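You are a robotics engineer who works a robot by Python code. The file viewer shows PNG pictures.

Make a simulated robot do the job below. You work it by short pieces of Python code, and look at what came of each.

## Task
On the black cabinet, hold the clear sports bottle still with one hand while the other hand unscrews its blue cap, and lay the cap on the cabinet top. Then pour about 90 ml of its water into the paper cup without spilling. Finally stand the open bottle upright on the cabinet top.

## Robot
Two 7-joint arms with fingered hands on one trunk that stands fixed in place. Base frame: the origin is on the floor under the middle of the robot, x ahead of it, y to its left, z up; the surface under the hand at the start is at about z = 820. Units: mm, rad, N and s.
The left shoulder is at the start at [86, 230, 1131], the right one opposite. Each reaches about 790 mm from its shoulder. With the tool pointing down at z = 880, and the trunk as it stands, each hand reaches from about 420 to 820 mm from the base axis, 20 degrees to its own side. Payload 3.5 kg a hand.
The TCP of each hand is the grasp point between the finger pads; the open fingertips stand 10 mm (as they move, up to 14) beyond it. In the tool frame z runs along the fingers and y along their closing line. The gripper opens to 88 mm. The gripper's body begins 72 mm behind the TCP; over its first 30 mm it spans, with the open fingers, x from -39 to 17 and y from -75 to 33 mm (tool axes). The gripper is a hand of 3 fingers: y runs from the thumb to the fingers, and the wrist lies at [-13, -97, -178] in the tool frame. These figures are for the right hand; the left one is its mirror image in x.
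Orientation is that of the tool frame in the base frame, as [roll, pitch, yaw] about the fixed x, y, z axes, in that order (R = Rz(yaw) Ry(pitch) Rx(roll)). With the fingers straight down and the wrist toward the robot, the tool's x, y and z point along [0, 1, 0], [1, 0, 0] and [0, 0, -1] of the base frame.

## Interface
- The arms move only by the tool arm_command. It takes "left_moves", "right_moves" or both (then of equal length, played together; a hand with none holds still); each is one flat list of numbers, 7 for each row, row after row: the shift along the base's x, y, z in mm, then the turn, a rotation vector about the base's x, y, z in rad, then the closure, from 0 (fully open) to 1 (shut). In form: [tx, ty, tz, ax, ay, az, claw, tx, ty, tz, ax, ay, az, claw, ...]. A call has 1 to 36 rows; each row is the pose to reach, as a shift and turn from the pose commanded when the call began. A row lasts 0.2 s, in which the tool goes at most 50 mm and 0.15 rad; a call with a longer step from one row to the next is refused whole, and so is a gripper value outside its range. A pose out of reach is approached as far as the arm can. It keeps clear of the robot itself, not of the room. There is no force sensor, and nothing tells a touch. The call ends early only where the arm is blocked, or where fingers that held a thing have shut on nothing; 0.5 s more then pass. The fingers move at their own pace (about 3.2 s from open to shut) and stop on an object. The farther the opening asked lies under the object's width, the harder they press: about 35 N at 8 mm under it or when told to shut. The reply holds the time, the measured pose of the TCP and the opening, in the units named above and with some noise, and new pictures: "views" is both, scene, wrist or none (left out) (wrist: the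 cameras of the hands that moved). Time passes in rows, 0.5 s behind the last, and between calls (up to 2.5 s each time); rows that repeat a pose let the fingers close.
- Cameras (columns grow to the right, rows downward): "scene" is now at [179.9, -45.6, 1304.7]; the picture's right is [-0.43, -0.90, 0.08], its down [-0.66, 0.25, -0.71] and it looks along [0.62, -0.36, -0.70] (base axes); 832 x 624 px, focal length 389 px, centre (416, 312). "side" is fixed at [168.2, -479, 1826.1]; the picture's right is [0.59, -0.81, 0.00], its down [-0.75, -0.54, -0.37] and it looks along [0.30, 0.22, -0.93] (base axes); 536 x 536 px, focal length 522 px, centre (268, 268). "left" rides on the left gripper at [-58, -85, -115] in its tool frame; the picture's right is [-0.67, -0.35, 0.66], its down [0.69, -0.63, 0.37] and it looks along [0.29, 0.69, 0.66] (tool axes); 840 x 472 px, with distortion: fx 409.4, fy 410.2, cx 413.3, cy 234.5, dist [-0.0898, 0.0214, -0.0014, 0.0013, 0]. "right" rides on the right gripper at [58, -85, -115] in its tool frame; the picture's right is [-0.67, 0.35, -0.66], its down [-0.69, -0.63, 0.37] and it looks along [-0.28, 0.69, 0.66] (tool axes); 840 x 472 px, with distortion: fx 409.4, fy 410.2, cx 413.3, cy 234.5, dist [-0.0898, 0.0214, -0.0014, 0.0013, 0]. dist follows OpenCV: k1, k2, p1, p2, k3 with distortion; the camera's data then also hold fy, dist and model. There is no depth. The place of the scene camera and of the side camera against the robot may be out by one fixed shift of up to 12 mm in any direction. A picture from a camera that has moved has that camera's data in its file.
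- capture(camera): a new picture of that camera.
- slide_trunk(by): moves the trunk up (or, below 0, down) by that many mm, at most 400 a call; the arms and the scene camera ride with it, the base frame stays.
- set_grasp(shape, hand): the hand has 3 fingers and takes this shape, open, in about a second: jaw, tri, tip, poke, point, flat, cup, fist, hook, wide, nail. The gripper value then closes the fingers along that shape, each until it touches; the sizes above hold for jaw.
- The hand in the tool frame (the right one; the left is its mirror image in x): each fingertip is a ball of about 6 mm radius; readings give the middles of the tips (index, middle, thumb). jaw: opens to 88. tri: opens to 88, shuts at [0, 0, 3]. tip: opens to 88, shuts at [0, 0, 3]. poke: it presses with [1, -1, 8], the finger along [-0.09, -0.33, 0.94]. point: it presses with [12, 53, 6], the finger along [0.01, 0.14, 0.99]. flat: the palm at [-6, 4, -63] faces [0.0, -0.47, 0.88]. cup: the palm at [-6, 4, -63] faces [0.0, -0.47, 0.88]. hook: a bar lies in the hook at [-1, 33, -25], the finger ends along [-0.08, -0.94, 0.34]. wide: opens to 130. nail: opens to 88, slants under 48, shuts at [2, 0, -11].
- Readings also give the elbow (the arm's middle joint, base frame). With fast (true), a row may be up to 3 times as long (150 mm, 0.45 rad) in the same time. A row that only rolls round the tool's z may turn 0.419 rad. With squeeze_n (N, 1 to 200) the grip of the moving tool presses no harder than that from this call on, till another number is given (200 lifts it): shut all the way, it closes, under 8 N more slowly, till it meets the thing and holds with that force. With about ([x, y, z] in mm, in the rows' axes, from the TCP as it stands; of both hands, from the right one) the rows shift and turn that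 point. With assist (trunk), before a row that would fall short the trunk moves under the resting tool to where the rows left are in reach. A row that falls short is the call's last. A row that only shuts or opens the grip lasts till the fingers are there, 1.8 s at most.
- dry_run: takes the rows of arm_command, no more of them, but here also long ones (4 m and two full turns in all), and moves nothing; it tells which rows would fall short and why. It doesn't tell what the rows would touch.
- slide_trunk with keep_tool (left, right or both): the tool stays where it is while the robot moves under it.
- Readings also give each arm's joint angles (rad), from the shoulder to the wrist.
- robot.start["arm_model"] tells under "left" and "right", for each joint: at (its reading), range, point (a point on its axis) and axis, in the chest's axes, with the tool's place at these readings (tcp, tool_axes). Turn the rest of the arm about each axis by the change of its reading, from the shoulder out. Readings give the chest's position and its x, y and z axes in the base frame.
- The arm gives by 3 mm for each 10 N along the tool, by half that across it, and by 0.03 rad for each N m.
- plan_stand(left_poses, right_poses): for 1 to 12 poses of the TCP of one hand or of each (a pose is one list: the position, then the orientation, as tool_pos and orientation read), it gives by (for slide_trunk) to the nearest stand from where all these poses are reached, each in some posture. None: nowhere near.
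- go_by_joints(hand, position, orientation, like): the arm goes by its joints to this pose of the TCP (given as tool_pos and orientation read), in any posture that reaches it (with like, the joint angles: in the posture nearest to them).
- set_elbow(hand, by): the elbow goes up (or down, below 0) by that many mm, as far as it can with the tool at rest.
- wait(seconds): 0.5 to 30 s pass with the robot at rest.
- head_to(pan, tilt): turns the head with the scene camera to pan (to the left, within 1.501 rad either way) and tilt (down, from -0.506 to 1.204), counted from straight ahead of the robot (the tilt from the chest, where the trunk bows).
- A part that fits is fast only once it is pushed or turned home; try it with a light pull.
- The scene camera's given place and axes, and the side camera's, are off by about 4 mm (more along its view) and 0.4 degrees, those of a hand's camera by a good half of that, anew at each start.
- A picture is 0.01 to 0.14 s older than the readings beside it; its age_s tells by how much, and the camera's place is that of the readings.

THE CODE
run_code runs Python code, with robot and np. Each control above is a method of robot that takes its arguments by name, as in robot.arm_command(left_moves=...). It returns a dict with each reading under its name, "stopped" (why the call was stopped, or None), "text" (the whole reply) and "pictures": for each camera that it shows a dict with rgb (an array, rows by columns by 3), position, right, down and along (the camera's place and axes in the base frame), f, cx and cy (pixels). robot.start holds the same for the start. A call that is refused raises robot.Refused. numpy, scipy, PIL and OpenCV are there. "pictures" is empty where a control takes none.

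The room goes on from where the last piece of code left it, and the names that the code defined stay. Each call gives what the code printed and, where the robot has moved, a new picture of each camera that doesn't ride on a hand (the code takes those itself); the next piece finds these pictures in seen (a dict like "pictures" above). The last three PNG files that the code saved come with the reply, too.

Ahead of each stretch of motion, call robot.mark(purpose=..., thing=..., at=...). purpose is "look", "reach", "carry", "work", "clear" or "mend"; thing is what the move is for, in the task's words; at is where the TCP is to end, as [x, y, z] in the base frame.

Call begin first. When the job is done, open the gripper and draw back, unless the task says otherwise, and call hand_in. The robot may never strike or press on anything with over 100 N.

Request:
begin()

```text
The code runs in /workdir/runs/start0.
clock: 0.0
left_tool_pos: [465.3, -45.9, 1216.5]
left_orientation: [-3.139, 0.0, 1.574]
left_width: 87.6
left_shape: jaw
left_fingertips: [[-5.3, 49.5, 1.1], [8.7, 49.6, 3.4], [0.2, -51.0, 1.1]]
left_joint angles: [2.424, 0.67, -1.316, 1.517, 2.3, -2.011, 2.051]
left_elbow: [311.3, 243.8, 1330.6]
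right_tool_pos: [352.7, -454.2, 1130.9]
right_orientation: [-3.139, 0.001, 1.572]
right_width: 87.5
right_shape: jaw
right_fingertips: [[4.8, 49.1, 1.6], [-9.1, 49.2, 2.6], [0.6, -49.3, 0.9]]
right_joint angles: [-0.565, 1.562, 1.424, 2.012, 2.33, -1.89, 0.963]
right_elbow: [30.0, -538.1, 1141.8]
trunk travel left (down, up): [-186.0, 268.0]
chest position: [29.3, -2.0, 1107.1]
chest axes: [[0.9815, 0.0007, -0.1915], [-0.0004, 1.0, 0.0018], [0.1915, -0.0017, 0.9815]]
head pan, tilt: [-0.45, 0.599]
at 0 s; pictures: scene, side
```

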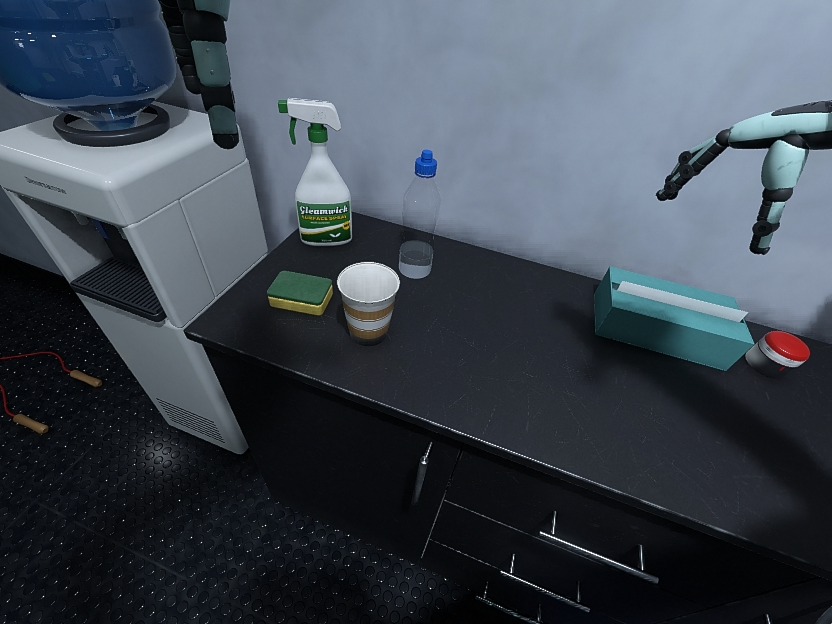

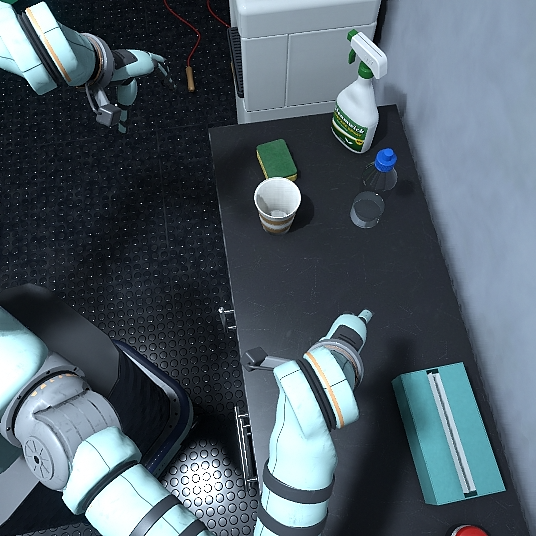

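```python
import numpy as np, cv2, json
from PIL import Image
s=robot.start
print(s.keys())
for k,v in s.items():
    if k not in('pictures',): print(k, v)
for k,p in s['pictures'].items():
    print(k,{a:(b if a!='rgb' else b.shape) for a,b in p.items()})
```

```text
dict_keys(['stopped', 'text', 'clock', 'left_tool_pos', 'left_orientation', 'left_width', 'left_shape', 'left_fingertips', 'left_joint angles', 'left_elbow', 'right_tool_pos', 'right_orientation', 'right_width', 'right_shape', 'right_fingertips', 'right_joint angles', 'right_elbow', 'trunk travel left (down, up)', 'chest position', 'chest axes', 'head pan, tilt', 'pictures', 'arm_model'])
stopped None
text clock: 0.0
left_tool_pos: [465.3, -45.9, 1216.5]
left_orientation: [-3.139, 0.0, 1.574]
left_width: 87.6
left_shape: jaw
left_fingertips: [[-5.3, 49.5, 1.1], [8.7, 49.6, 3.4], [0.2, -51.0, 1.1]]
left_joint angles: [2.424, 0.67, -1.316, 1.517, 2.3, -2.011, 2.051]
left_elbow: [311.3, 243.8, 1330.6]
right_tool_pos: [352.7, -454.2, 1130.9]
right_orientation: [-3.139, 0.001, 1.572]
right_width: 87.5
right_shape: jaw
right_fingertips: [[4.8, 49.1, 1.6], [-9.1, 49.2, 2.6], [0.6, -49.3, 0.9]]
right_joint angles: [-0.565, 1.562, 1.424, 2.012, 2.33, -1.89, 0.963]
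right_elbow: [30.0, -538.1, 1141.8]
trunk travel left (down, up): [-186.0, 268.0]
chest position: [29.3, -2.0, 1107.1]
chest axes: [[0.9815, 0.0007, -0.1915], [-0.0004, 1.0, 0.0018], [0.1915, -0.0017, 0.9815]]
head pan, tilt: [-0.45, 0.599]
clock 0.0
left_tool_pos [465.3, -45.9, 1216.5]
left_orientation [-3.139, 0.0, 1.574]
left_width 87.6
left_shape jaw
left_fingertips [[-5.3, 49.5, 1.1], [8.7, 49.6, 3.4], [0.2, -51.0, 1.1]]
left_joint angles [2.424, 0.67, -1.316, 1.517, 2.3, -2.011, 2.051]
left_elbow [311.3, 243.8, 1330.6]
right_tool_pos [352.7, -454.2, 1130.9]
right_orientation [-3.139, 0.001, 1.572]
right_width 87.5
right_shape jaw
right_fingertips [[4.8, 49.1, 1.6], [-9.1, 49.2, 2.6], [0.6, -49.3, 0.9]]
right_joint angles [-0.565, 1.562, 1.424, 2.012, 2.33, -1.89, 0.963]
right_elbow [30.0, -538.1, 1141.8]
trunk travel left (down, up) [-186.0, 268.0]
chest position [29.3, -2.0, 1107.1]
chest axes [[0.9815, 0.0007, -0.1915], [-0.0004, 1.0, 0.0018], [0.1915, -0.0017, 0.9815]]
head pan, tilt [-0.45, 0.599]
arm_model {'left': {'at': [2.42391, 0.66986, -1.31633, 1.51582, 2.30034, -2.01097, 2.05129], 'range': [[-1.15192, 2.96706], [-0.40143, 2.56563], [-2.56563, 2.56563], [0.03491, 2.51327], [-2.86234, 2.86234], [-2.86234, 2.86234], [-3.00197, 3.00197]], 'point': [[37.1, 175.0, 0.5], [50.1, 232.1, 33.8], [105.3, 244.7, 104.2], [235.3, 245.4, 272.6], [259.6, 161.3, 312.0], [273.8, -29.1, 348.5], [314.8, -29.1, 311.8]], 'axis': [[0.0004, -0.9559, -0.2938], [-0.755, -0.193, 0.6267], [-0.6112, -0.1389, -0.7792], [0.7904, -0.0577, -0.6098], [-0.0732, 0.9795, -0.1876], [-0.8854, 0.3987, -0.239], [-0.7445, 0.0014, 0.6676]], 'slides': [False, False, False, False, False, False, False], 'tcp': [403.2, -42.1, 192.7], 'tool_axes': [[-0.0009, 1.0, -0.0031], [0.9812, 0.0015, 0.1928], [0.1928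, -0.0029, -0.9812]]}, 'right': {'at': [-0.56549, 1.56137, 1.42384, 2.01236, 2.33036, -1.89002, 0.9636], 'range': [[-1.15192, 2.96706], [-0.40143, 2.56563], [-2.56563, 2.56563], [0.03491, 2.51327], [-2.86234, 2.86234], [-2.86234, 2.86234], [-3.00197, 3.00197]], 'point': [[37.0, -171.0, 1.1], [26.3, -237.5, 4.1], [11.5, -326.6, 7.5], [-4.9, -536.5, 37.7], [56.8, -530.8, 111.0], [180.4, -462.1, 244.3], [221.4, -462.2, 207.5]], 'axis': [[-0.0011, -0.9548, 0.2972], [-0.8456, 0.1595, 0.5094], [-0.1636, -0.9858, 0.0371], [-0.7621, 0.1502, 0.6298], [0.6363, 0.3537, 0.6856], [0.8479, -0.4924, 0.1967], [0.7441, -0.0014, -0.6681]], 'slides': [False, False, False, False, False, False, False], 'tcp': [309.7, -449.8, 88.3], 'tool_axes': [[-0.0012, 1.0, -0.0034], [0.9814, 0.0018, 0.1922], [0.1922, -0.0031, -0.9814]]}}
scene {'position': array([ 179.9,  -45.6, 1304.7]), 'right': array([-0.4273, -0.9004,  0.0818]), 'down': array([-0.6563,  0.2467, -0.713 ]), 'along': array([ 0.6218, -0.3584, -0.6963]), 'f': 388.8, 'cx': 416.0, 'cy': 312.0, 'age_s': 0.071, 'rgb': (624, 832, 3)}
right {'position': array([ 267.8, -396.4, 1245.8]), 'right': array([ 0.3516, -0.6691,  0.6547]), 'down': array([-0.6273, -0.6875, -0.3658]), 'along': array([ 0.6949, -0.2821, -0.6615]), 'f': 409.4, 'cx': 413.3, 'cy': 234.5, 'fy': 410.2, 'dist': array([-0.0898,  0.0214, -0.0014,  0.0013,  0.    ]), 'model': 'radial', 'age_s': 0.094, 'rgb': (472, 840, 3)}
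left {'position': array([ 381.4, -104. , 1331.4]), 'right': array([-0.3485, -0.67  , -0.6555]), 'down': array([-0.6307,  0.685 , -0.3648]), 'along': array([ 0.6934,  0.2863, -0.6612]), 'f': 409.4, 'cx': 413.3, 'cy': 234.5, 'fy': 410.2, 'dist': array([-0.0898,  0.0214, -0.0014,  0.0013,  0.    ]), 'model': 'radial', 'age_s': 0.075, 'rgb': (472, 840, 3)}
side {'position': array([ 168.2, -479. , 1826.1]), 'right': array([ 0.5862, -0.8102,  0.    ]), 'down': array([-0.7516, -0.5438, -0.3733]), 'along': array([ 0.3024,  0.2188, -0.9277]), 'f': 521.7, 'cx': 268.0, 'cy': 268.0, 'age_s': 0.087, 'rgb': (536, 536, 3)}
at 0 s; pictures: none, as the robot has not moved
```

```python
from scipy.spatial.transform import Rotation as Rot
def cap(c): 
    r=robot.capture(camera=c); return r['pictures'][c]
def avg(c,n=5):
    ps=[cap(c) for i in range(n)]
    p=dict(ps[-1]); p['rgb']=np.mean([q['rgb'].astype(float) for q in ps],0).round().astype(np.uint8); return p
def crop(p,box,sc,name,grid=10,gamma=1.0):
    x0,y0,x1,y1=box
    im=p['rgb'][y0:y1,x0:x1]
    im=((im/255.)**gamma*255).astype(np.uint8)
    im=cv2.resize(im,None,fx=sc,fy=sc,interpolation=cv2.INTER_CUBIC).copy()
    if grid:
        for x in range((x0//grid+1)*grid,x1,grid):
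            X=int((x-x0+.5)*sc); cv2.line(im,(X,0),(X,6),(255,255,0),1)
            if x%(2*grid)==0: cv2.putText(im,str(x),(X-12,18),0,0.38,(255,255,0),1)
        for y in range((y0//grid+1)*grid,y1,grid):
            Y=int((y-y0+.5)*sc); cv2.line(im,(0,Y),(6,Y),(255,255,0),1)
            cv2.putText(im,str(y),(8,Y+4),0,0.38,(255,255,0),1)
    if name: Image.fromarray(im).save(name)
    return im
P0={c:avg(c) for c in ['scene','side','left','right']}
crop(P0['scene'],(320,135,470,355),5,'a.png',gamma=.8)
crop(P0['side'],(240,135,420,250),6,'b.png',gamma=.8)
Image.fromarray(np.vstack([P0['left']['rgb'],P0['right']['rgb']])).save('c.png')
```

```text
at 0 s; pictures: a.png, b.png, c.png
```

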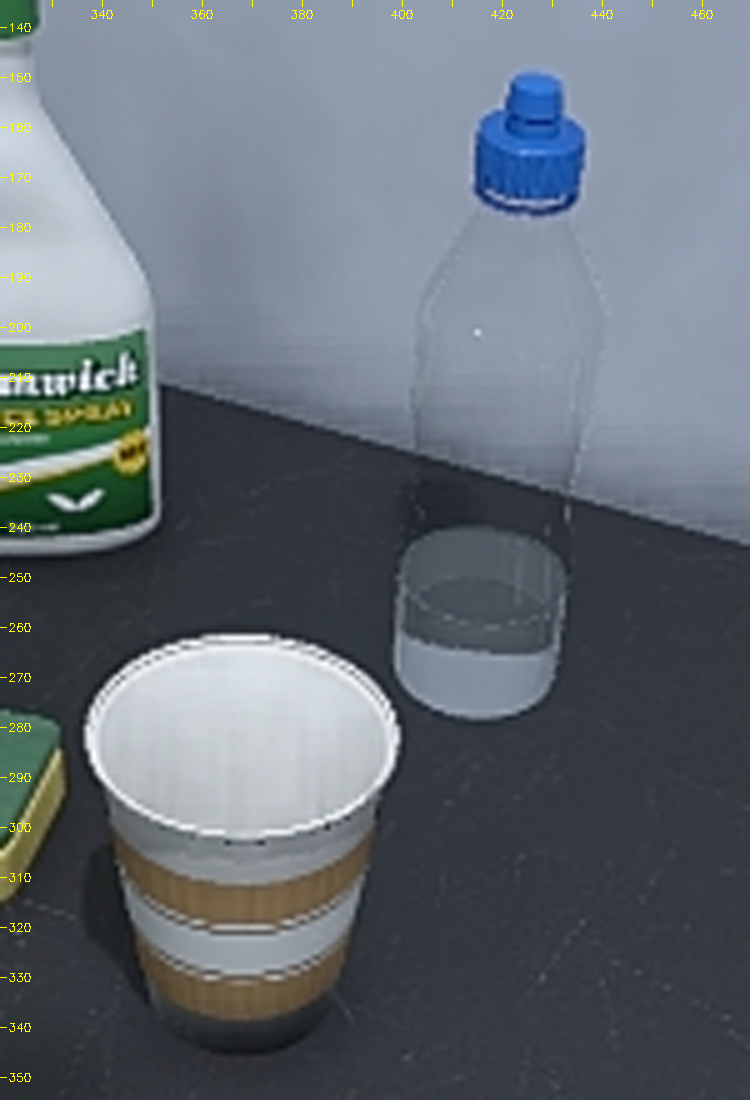

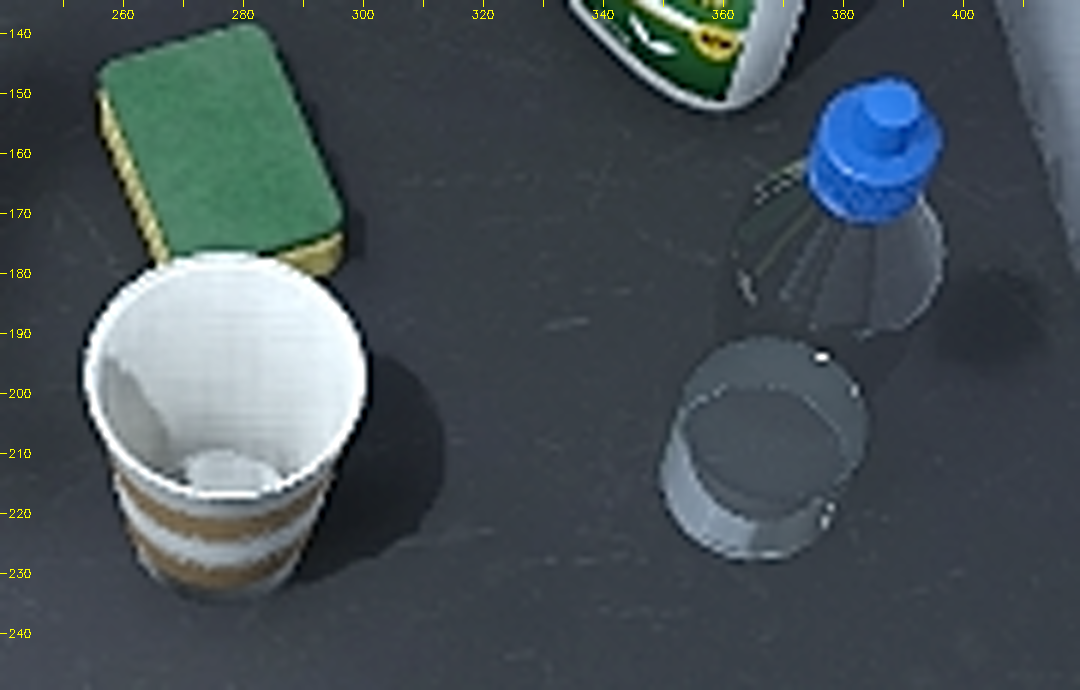

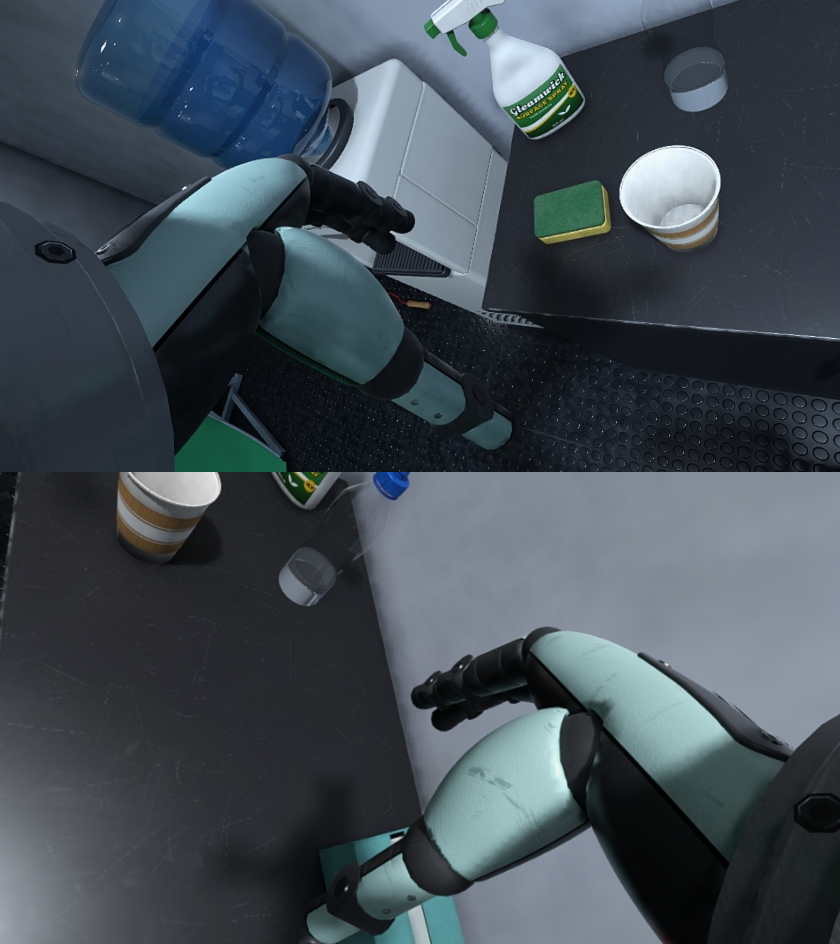

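```python
def K(p): return np.array([[p['f'],0,p['cx']],[0,p.get('fy',p['f']),p['cy']],[0,0,1.]])
def ray(p,u,v):
    d=p.get('dist',np.zeros(5))
    xy=cv2.undistortPoints(np.array([[[u,v]]],float),K(p),np.array(d,float))[0,0]
    r=p['right']*xy[0]+p['down']*xy[1]+p['along']
    return np.array(p['position'],float), r/np.linalg.norm(r)
def proj(p,X):
    X=np.atleast_2d(np.array(X,float))-p['position']
    C=np.stack([X@p['right'],X@p['down'],X@p['along']],1)
    uv,_=cv2.projectPoints(C,np.zeros(3),np.zeros(3),K(p),np.array(p.get('dist',np.zeros(5)),float))
    return uv[:,0]
def onz(p,u,v,z):
    o,d=ray(p,u,v); return o+d*(z-o[2])/d[2]
def tri(obs):
    A=np.zeros((3,3));b=np.zeros(3);rs=[]
    for p,u,v in obs:
        o,d=ray(p,u,v);M=np.eye(3)-np.outer(d,d);A+=M;b+=M@o;rs.append((o,M))
    X=np.linalg.solve(A,b)
    return X.round(1),[round(float(np.linalg.norm(M@(X-o))),1) for o,M in rs]
np.set_printoptions(suppress=True,precision=3,linewidth=150)
S,D,L,R=P0['scene'],P0['side'],P0['left'],P0['right']
print('cap top',tri([(S,426.7,151.5),(D,388,151.5)]))
print('cup rim',tri([(S,368,282),(D,277,197),(L,670,186)]))
print('water top',tri([(S,416,250),(D,368.5,204.5),(L,695,68)]))
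print('sponge corner',tri([(S,282,271),(D,282,139),(L,597,181)]))
print('cab corner',tri([(S,185,331),(D,209,128),(L,483,306)]))
for n,(u,v) in dict(frontleft=(185,331),front=(832,568),backL=(355,212),backR=(832,343),bottle=(414.5,266),cup=(368,330),spray=(325,238),sponge=(300,300),tis1=(595,335),tis2=(727,371)).items(): print(n,onz(S,u,v,820))
for n,(u,v) in dict(frontleft=(209,128),front=(257,480),backL=(397,105),backR=(536,500),bottle=(365,213),cup=(277,220),spray=(352,135),sponge=(277,164),tis1=(392,378),tis2=(425,505)).items(): print(n,onz(D,u,v,820))
crop(L,(600,0,760,260),4,'a.png',gamma=.8)
crop(R,(260,0,420,150),6,'b.png',gamma=.8)
```

```text
cap top (array([ 715.4, -340. , 1062.1]), [0.4, 0.4])
cup rim (array([ 589.6, -194.6,  935.2]), [2.0, 1.0, 2.8])
water top (array([ 717.1, -338.2,  871.1]), [3.0, 1.2, 3.7])
sponge corner (array([ 693.5, -122.5,  909.9]), [31.7, 23.6, 40.3])
cab corner (array([695.2,  70.4, 829.1]), [1.0, 0.5, 0.6])
frontleft [704.295  71.646 820.   ]
front [  59.64  -566.762  820.   ]
backL [ 970.579 -304.278  820.   ]
backR [ 261.659 -993.786  820.   ]
bottle [ 734.93  -349.687  820.   ]
cup [ 602.168 -200.185  820.   ]
spray [ 887.815 -208.308  820.   ]
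sponge [ 713.745 -113.152  820.   ]
tis1 [ 447.039 -570.084  820.   ]
tis2 [ 298.219 -728.442  820.   ]
frontleft [700.476  75.838 820.   ]
front [ 153.862 -465.11   820.   ]
backL [1014.42  -245.336  820.   ]
backR [ 415.927 -883.049  820.   ]
bottle [ 723.865 -336.877  820.   ]
cup [ 598.033 -191.979  820.   ]
spray [ 879.264 -204.696  820.   ]
sponge [ 713.345 -109.674  820.   ]
tis1 [ 451.369 -567.405  820.   ]
tis2 [ 294.155 -728.452  820.   ]
at 0 s; pictures: a.png, b.png
```

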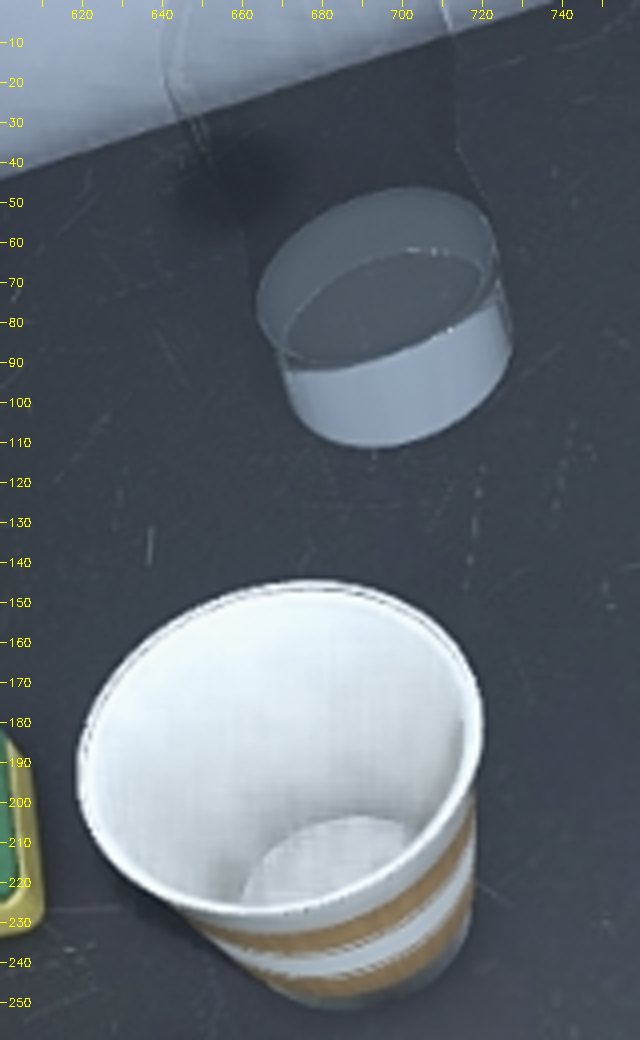

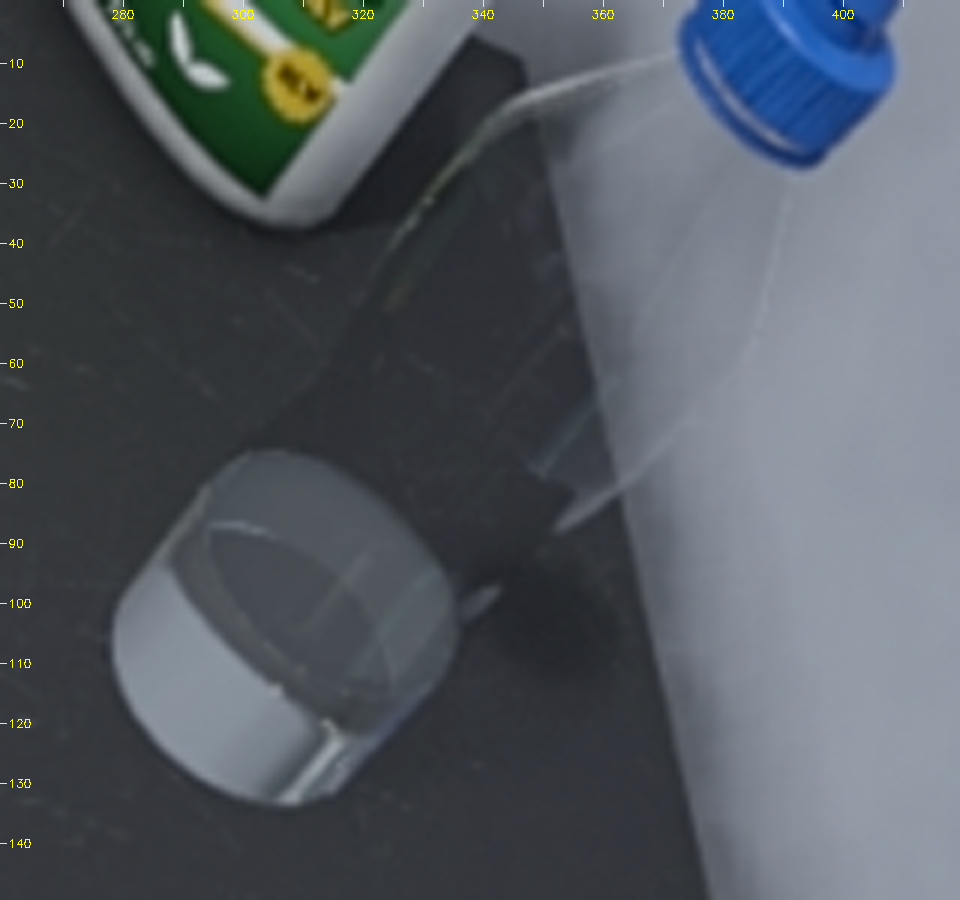

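```python
def avgf(c,n=10):
    ps=[cap(c) for i in range(n)]
    p=dict(ps[-1]); p['f32']=np.mean([q['rgb'].astype(float) for q in ps],0); p['rgb']=p['f32'].round().astype(np.uint8)
    for k in ['position','right','down','along']: p[k]=np.mean([q[k] for q in ps],0)
    return p
P0={c:avgf(c,12) for c in ['scene','side','left','right']}
S,D,L,R=P0['scene'],P0['side'],P0['left'],P0['right']
def hp(p,g=6,s=4):
    q=dict(p); f=p['f32']; q['rgb']=np.clip(128+g*(f-cv2.GaussianBlur(f,(0,0),s)),0,255).astype(np.uint8); return q
a=crop(hp(S),(385,140,455,285),8,None);b=crop(S,(385,140,455,285),8,None,gamma=.7)
Image.fromarray(np.hstack([a,b])).save('a.png')
crop(hp(R),(260,0,420,150),6,'b.png')
crop(hp(L),(620,0,760,130),6,'c.png')
print(robot.capture(camera='side')['text'])
```

```text
taken
at 0 s; pictures: a.png, b.png, c.png
```

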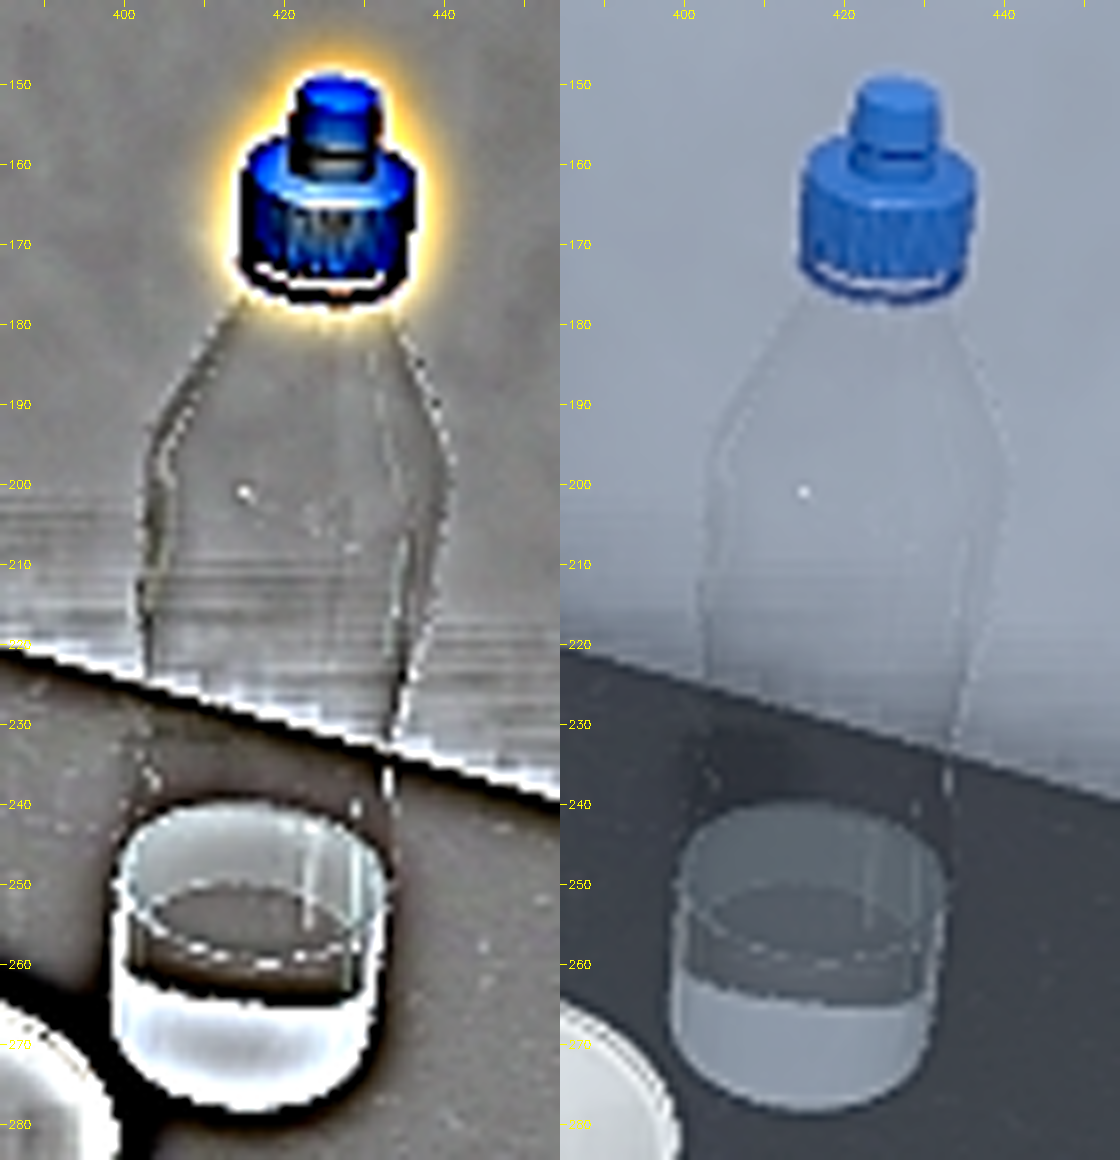

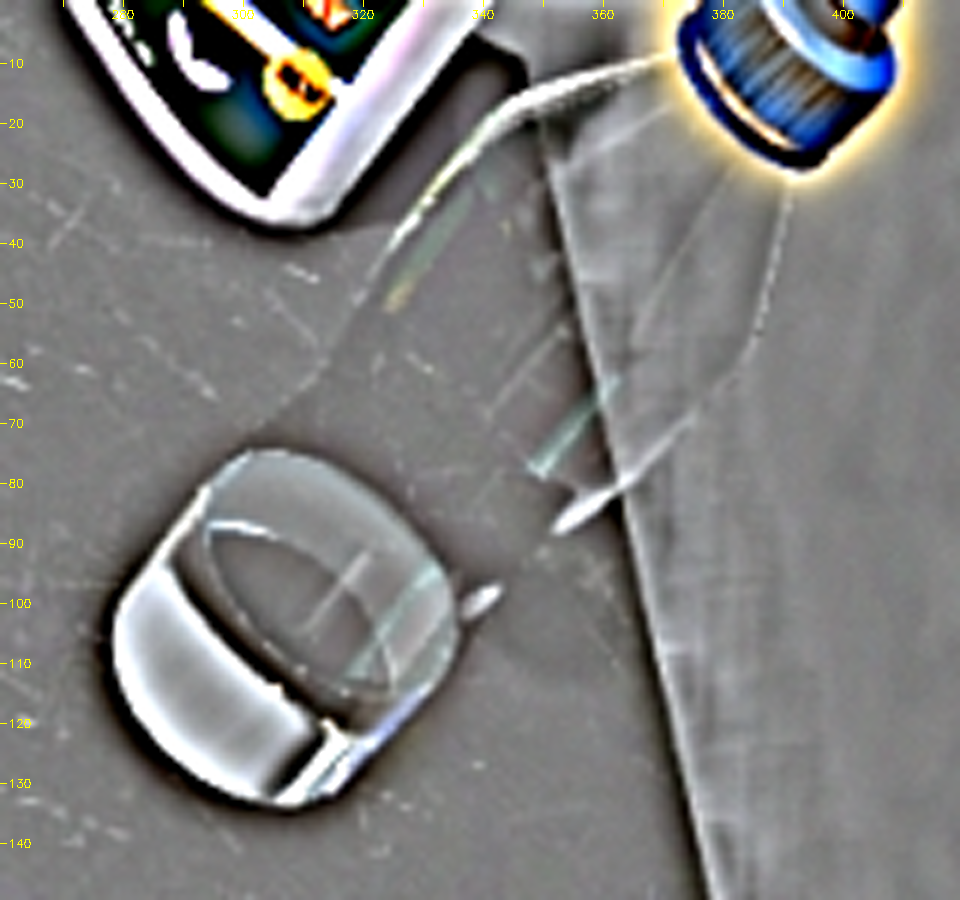

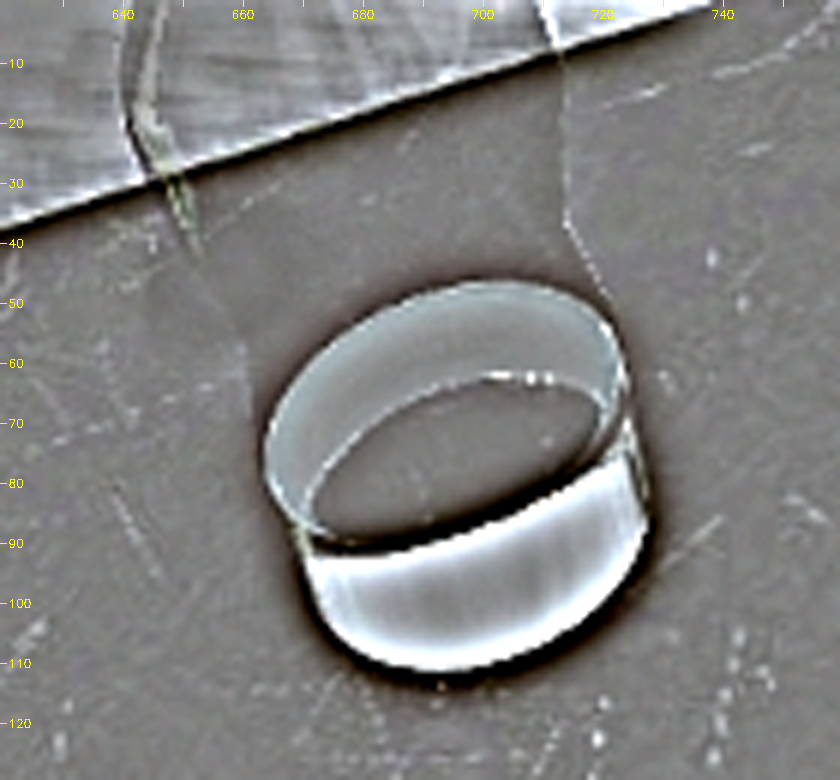

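```python
def ortho(p,z,x0=200,x1=950,y0=-750,y1=100,res=1.0,hpf=True):
    xs=np.arange(x0,x1,res);ys=np.arange(y0,y1,res)
    X,Y=np.meshgrid(xs,ys);Pt=np.stack([X.ravel(),Y.ravel(),np.full(X.size,z)],1)
    uv=projf(p,Pt).reshape(*X.shape,2).astype(np.float32)
    f=p['f32'].mean(2).astype(np.float32)
    if hpf: f=np.clip(f-cv2.GaussianBlur(f,(0,0),2.5),-6,6)
    return cv2.remap(f,uv[...,0],uv[...,1],cv2.INTER_CUBIC,borderValue=0)
def projf(p,X):
    X=np.atleast_2d(np.array(X,float))-p['position']
    zc=np.maximum(X@p['along'],1e-3);x=X@p['right']/zc;y=X@p['down']/zc
    if 'dist' in p:
        k1,k2,p1,p2,k3=p['dist'];r2=x*x+y*y;g=1+k1*r2+k2*r2*r2
        x,y=x*g+2*p1*x*y+p2*(r2+2*x*x),y*g+p1*(r2+2*y*y)+2*p2*x*y
    return np.stack([p['f']*x+p['cx'],p.get('fy',p['f'])*y+p['cy']],1)
O={k:ortho(p,826) for k,p in P0.items()}
im=np.vstack([np.hstack([O['scene'],O['side']]),np.hstack([O['left'],O['right']])])
Image.fromarray(np.clip(128+im*20,0,255).astype(np.uint8)).save('a.png')
```

```text
at 0 s; pictures: a.png
```

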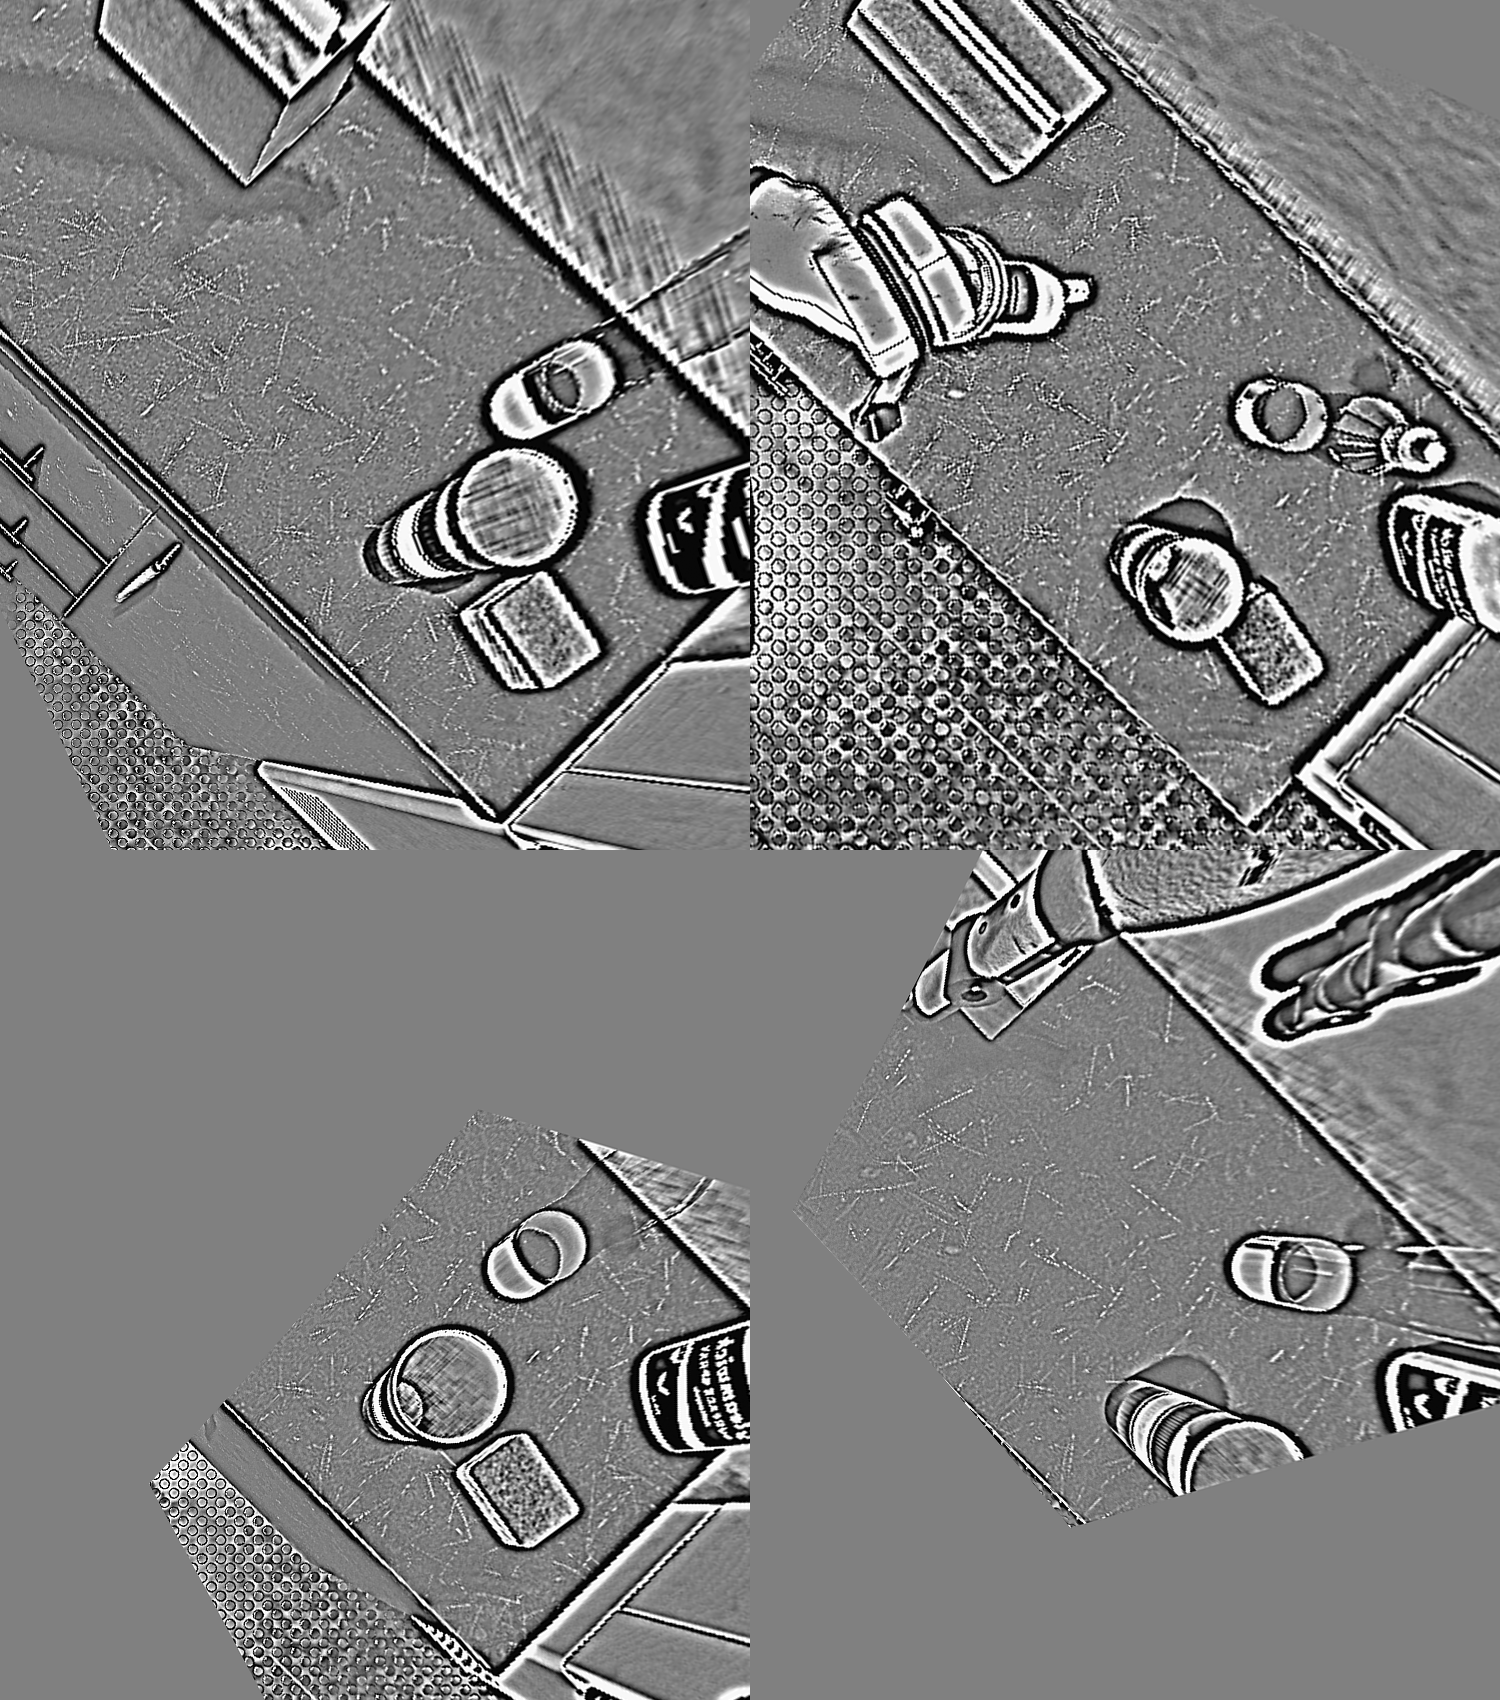

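```python
from scipy.optimize import least_squares
import itertools
def strong(p,z):
    q=dict(p); f=p['f32'].mean(2).astype(np.float32)
    m=cv2.medianBlur(f,5); e=(np.abs(m-cv2.GaussianBlur(m,(0,0),2.0))>2.0)|(m>80)
    e=cv2.dilate(e.astype(np.uint8),np.ones((9,9),np.uint8))
    q['f32']=np.repeat((1.-e)[...,None],3,2); return ortho(q,z,hpf=False)>0.9
def matches(pa,pb,z,h=30,sr=16,step=30,thr=.35):
    A=cv2.GaussianBlur(ortho(pa,z)*strong(pa,z),(0,0),1.0);B=cv2.GaussianBlur(ortho(pb,z)*strong(pb,z),(0,0),1.0)
    M=strong(pa,z)&strong(pb,z);out=[]
    for j in range(h+sr,A.shape[0]-h-sr,step):
        for i in range(h+sr,A.shape[1]-h-sr,step):
            x,y=200+i,-750+j
            if not(660<x-y<1220) or x+y>740: continue
            if M[j-h:j+h,i-h:i+h].mean()<.7: continue
            c=cv2.matchTemplate(B[j-h-sr:j+h+sr,i-h-sr:i+h+sr].astype(np.float32),A[j-h:j+h,i-h:i+h].astype(np.float32),cv2.TM_CCOEFF_NORMED)
            _,mx,_,(u,v)=cv2.minMaxLoc(c)
            if mx<thr or min(u,v)<1 or max(u,v)>2*sr-1: continue
            du=.5*(c[v,u-1]-c[v,u+1])/(c[v,u-1]-2*mx+c[v,u+1]);dv=.5*(c[v-1,u]-c[v+1,u])/(c[v-1,u]-2*mx+c[v+1,u])
            out.append((x,y,u+du-sr,v+dv-sr,mx))
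    return np.array(out)
MM={}
for a,b in itertools.combinations(P0,2):
    m=matches(P0[a],P0[b],826)
    if len(m):
        med=np.median(m[:,2:4],0); m=m[np.linalg.norm(m[:,2:4]-med,axis=1)<5]
        MM[a,b]=m; print(a,b,len(m),med,m[:,2:4].std(0),m[:,4].mean())
def adj(p,v):
    q=dict(p);Rm=Rot.from_rotvec(v[3:]).as_matrix();q['position']=p['position']+v[:3]
    for k in['right','down','along']: q[k]=Rm@p[k]
    return q
def onzs(p,uv,z):
    xy=cv2.undistortPoints(np.array(uv,float).reshape(-1,1,2),K(p),np.array(p.get('dist',np.zeros(5)),float))[:,0]
    r=xy[:,:1]*p['right']+xy[:,1:]*p['down']+p['along']
    return p['position']+r*((z-p['position'][2])/r[:,2:3])
names=list(P0)
obs=[(a,b,projf(P0[a],np.c_[m[:,:2],np.full(len(m),826)]),projf(P0[b],np.c_[m[:,:2]+m[:,2:4],np.full(len(m),826)])) for (a,b),m in MM.items()]
sig={'scene':[6]*3+[.005]*3,'side':[6]*3+[.005]*3,'left':[1.6]*3+[.003]*3,'right':[1.6]*3+[.003]*3}
def res(x):
    C={n:adj(P0[n],x[1+6*i:7+6*i]) for i,n in enumerate(names)}
    r=[((onzs(C[a],ua,x[0])-onzs(C[b],ub,x[0]))[:,:2]/.5).ravel() for a,b,ua,ub in obs]
    r+=[x[1+6*i:7+6*i]/sig[n] for i,n in enumerate(names)]
    return np.concatenate(r)
sol=least_squares(res,np.r_[826,np.zeros(24)],loss='soft_l1',f_scale=2,x_scale=np.r_[1,np.tile([1,1,1,.002,.002,.002],4)])
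print(sol.x[0],np.std(sol.fun),np.sqrt(np.linalg.inv(sol.jac.T@sol.jac)[0,0]));print(sol.x[1:].reshape(4,6)*[1,1,1,1e3,1e3,1e3])
ADJ={n:sol.x[1+6*i:7+6*i] for i,n in enumerate(names)}
C0={n:adj(P0[n],ADJ[n]) for n in names}
S,D,L,R=C0['scene'],C0['side'],C0['left'],C0['right']
print('cap top',tri([(S,426.7,151.5),(D,388,151.5)]))
print('cup rim',tri([(S,368,282),(D,277,197),(L,670,186)]))
print('water top',tri([(S,416,250),(D,368.5,204.5),(L,695,68)]))
```

```text
scene side 93 [-2.821 -0.75 ] [0.887 1.134] 0.7025997440020243
scene left 43 [-1.332  7.272] [1.477 1.866] 0.7221221840658854
scene right 131 [-7.062  5.313] [0.978 1.325] 0.7263874197734221
side left 50 [1.756 6.785] [1.391 2.206] 0.6848857021331787
side right 102 [-5.059  6.407] [0.561 1.074] 0.7378259009005976
left right 40 [-7.364 -1.852] [0.963 0.957] 0.7782089710235596
818.7524248466057 0.36285687892162244 3.355065586126516
[[-0.266  4.993 -1.26  -3.486  9.196  2.977]
 [-0.727  5.806 -4.503 -3.214 -1.41  -0.481]
 [-3.784 -0.234  2.579 -2.011  1.98  -0.294]
 [ 4.063 -0.471 -1.877 -6.391  1.465 -3.101]]
cap top (array([ 717.7, -336.5, 1055.1]), [0.4, 0.4])
cup rim (array([ 589.2, -193.3,  929.8]), [1.2, 1.3, 1.9])
water top (array([ 716.3, -337.4,  866.9]), [1.3, 1.1, 1.9])
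at 0 s; pictures: none, as the robot has not moved
```

```python
AM=robot.start['arm_model']
st=robot.start
def chest(r): return np.array(r['chest position']),np.array(r['chest axes']).T
def rod(a,t):
    a=a/np.linalg.norm(a);Kx=np.array([[0,-a[2],a[1]],[a[2],0,-a[0]],[-a[1],a[0],0]]);return np.eye(3)+np.sin(t)*Kx+(1-np.cos(t))*Kx@Kx
AMn={h:{k:np.array(v,float) for k,v in AM[h].items()} for h in AM}
def fk(h,q,ch,full=False):
    m=AMn[h];Rm=ch[1].copy();t=ch[0].copy();pts=[];axs=[]
    for i in range(7):
        p=m['point'][i];a=m['axis'][i]
        pts.append(Rm@p+t);axs.append(Rm@a)
        Q=rod(a,q[i]-m['at'][i]);t=t+Rm@(p-Q@p);Rm=Rm@Q
    P=Rm@m['tcp']+t;Rt=Rm@m['tool_axes'].T
    return (P,Rt,np.array(pts),np.array(axs)) if full else (P,Rt)
CH=chest(st)
for h in['left','right']:
    P,Rt,pts,axs=fk(h,st[h+'_joint angles'],CH,True);print(h,P,Rt,pts,sep='\n');print('in tool',(pts-P)@Rt,axs@Rt,sep='\n')
    q=np.array(st[h+'_joint angles']);q[5]=0;q[6]=0
    P,Rt,pts,axs=fk(h,q,CH,True);print('in tool q6,7=0',((pts-P)@Rt)[3:],(axs@Rt)[3:],sep='\n')
print(robot.plan_stand(left_poses=[[716,-337,1030,-3.14,0,1.57-.75]]))
```

```text
left
[ 461.72   -44.186 1218.918]
[[-0.001  1.     0.002]
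 [ 1.     0.001 -0.   ]
 [-0.     0.002 -1.   ]]
[[  65.739  173.025 1100.801]
 [  84.852  230.077 1131.1  ]
 [ 152.5    242.607 1189.656]
 [ 312.321  243.138 1330.072]
 [ 343.657  158.941 1363.908]
 [ 364.458  -31.547 1396.592]
 [ 397.697  -31.465 1352.738]]
in tool
[[ 217.531 -396.049  117.268]
 [ 274.559 -376.841   86.983]
 [ 287.019 -309.075   28.552]
 [ 287.385 -148.991 -111.557]
 [ 203.153 -117.648 -145.297]
 [  12.637  -96.912 -177.86 ]
 [  12.713  -63.758 -133.945]]
[[-0.955 -0.057  0.29 ]
 [-0.194 -0.62  -0.76 ]
 [-0.137 -0.75   0.647]
 [-0.057  0.658  0.751]
 [ 0.98  -0.107  0.167]
 [ 0.4   -0.914  0.063]
 [ 0.    -0.602 -0.799]]
in tool q6,7=0
[[  -8.861 -284.275 -394.688]
 [  12.712 -213.825 -333.15 ]
 [  12.695  -96.8   -177.942]
 [  12.705  -63.757 -133.943]]
[[ 0.666 -0.596  0.449]
 [-0.    -0.602 -0.799]
 [-0.866 -0.301 -0.399]
 [-0.    -0.602 -0.799]]
right
[ 350.518 -451.722 1133.937]
[[-0.003  1.     0.001]
 [ 1.     0.003 -0.002]
 [-0.002  0.001 -1.   ]]
[[  65.895 -172.976 1100.786]
 [  56.001 -239.49  1105.654]
 [  42.209 -328.611 1111.698]
 [  32.082 -538.565 1144.193]
 [ 106.639 -532.911 1204.374]
 [ 253.369 -464.282 1311.731]
 [ 286.595 -464.309 1267.784]]
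in tool
[[ 279.616 -283.922   32.149]
 [ 213.119 -293.991   27.41 ]
 [ 124.023 -308.019   21.537]
 [ -85.973 -318.674  -10.524]
 [ -80.657 -244.013  -70.614]
 [ -12.672  -96.935 -177.915]
 [ -12.697  -63.77  -133.918]]
[[-0.956  0.054 -0.288]
 [ 0.159 -0.731 -0.663]
 [-0.986 -0.155 -0.064]
 [ 0.149 -0.626 -0.765]
 [ 0.35   0.757 -0.552]
 [-0.495  0.869 -0.028]
 [-0.     0.602  0.799]]
in tool q6,7=0
[[   8.286 -284.902 -394.218]
 [ -12.678 -213.937 -333.081]
 [ -12.674  -96.918 -177.921]
 [ -12.697  -63.771 -133.912]]
[[ 0.688  0.579 -0.436]
 [-0.     0.602  0.799]
 [-0.866  0.301  0.399]
 [-0.     0.602  0.799]]
{'stopped': None, 'text': 'by: None', 'by': None, 'pictures': {}}
at 0 s; pictures: scene, side
```

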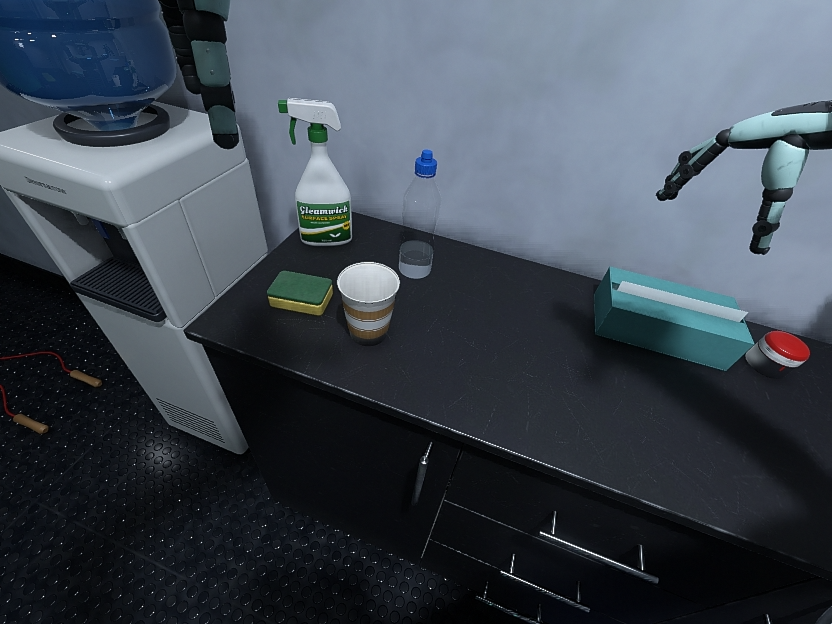

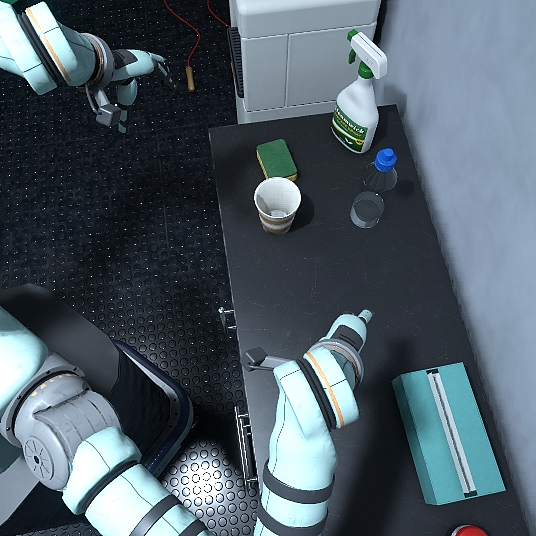

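```python
def RT(r,h): return np.array(r[h+'_tool_pos'],float),Rot.from_euler('xyz',r[h+'_orientation']).as_matrix()
def planeview(p,O,e1,e2,r1,r2,sc=5,gamma=.7,g=20):
    a=np.arange(r1[0],r1[1],1/sc);b=np.arange(r2[0],r2[1],1/sc);A,B=np.meshgrid(a,b)
    X=np.array(O)+A.reshape(-1,1)*np.array(e1)+B.reshape(-1,1)*np.array(e2)
    uv=projf(p,X).reshape(*A.shape,2).astype(np.float32)
    im=cv2.remap(p['rgb'],uv[...,0],uv[...,1],cv2.INTER_CUBIC);im=((im/255.)**gamma*255).astype(np.uint8).copy()
    ov=im.copy()
    for v in range(int(np.ceil(r1[0]/g))*g,int(r1[1]),g):
        x=int((v-r1[0])*sc);cv2.line(ov,(x,0),(x,im.shape[0]),(255,255,0),1)
    for v in range(int(np.ceil(r2[0]/g))*g,int(r2[1]),g):
        y=int((v-r2[0])*sc);cv2.line(ov,(0,y),(im.shape[1],y),(255,255,0),1)
    im=cv2.addWeighted(im,.75,ov,.25,0)
    for v in range(int(np.ceil(r1[0]/g))*g,int(r1[1]),g): cv2.putText(im,str(v),(int((v-r1[0])*sc)+2,12),0,.4,(255,80,0),1)
    for v in range(int(np.ceil(r2[0]/g))*g,int(r2[1]),g): cv2.putText(im,str(v),(2,int((v-r2[0])*sc)-2),0,.4,(255,80,0),1)
    return im
P,Rt=RT(st,'right')
Image.fromarray(planeview(S,P+Rt[:,0]*3,Rt[:,1],Rt[:,2],(-100,80),(-130,30))).save('a.png')
def down(yaw): # tool down, tool y heading=yaw
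    y=np.array([np.cos(yaw),np.sin(yaw),0]);z=np.array([0,0,-1.]);return np.c_[np.cross(y,z),y,z]
def side(yaw): # tool x up, z heading
    z=np.array([np.cos(yaw),np.sin(yaw),0]);x=np.array([0,0,1.]);return np.c_[x,np.cross(z,x),z]
def pose(P,Rm): return [float(v) for v in np.r_[P,Rot.from_matrix(Rm).as_euler('xyz')]]
for pos in [(465,-255,1028),(500,-300,1028),(560,-320,1028)]:
    print(pos,[(y,robot.plan_stand(left_poses=[pose(pos,down(np.radians(y)))])['by']) for y in range(-170,80,20)])
```

```text
(465, -255, 1028) [(-170, None), (-150, None), (-130, None), (-110, None), (-90, 0.0), (-70, 0.0), (-50, 0.0), (-30, 0.0), (-10, None), (10, None), (30, None), (50, None), (70, None)]
(500, -300, 1028) [(-170, None), (-150, None), (-130, None), (-110, None), (-90, None), (-70, None), (-50, None), (-30, None), (-10, None), (10, None), (30, None), (50, None), (70, None)]
(560, -320, 1028) [(-170, None), (-150, None), (-130, None), (-110, None), (-90, None), (-70, None), (-50, None), (-30, None), (-10, None), (10, None), (30, None), (50, None), (70, None)]
at 0 s; pictures: scene, side, a.png
```

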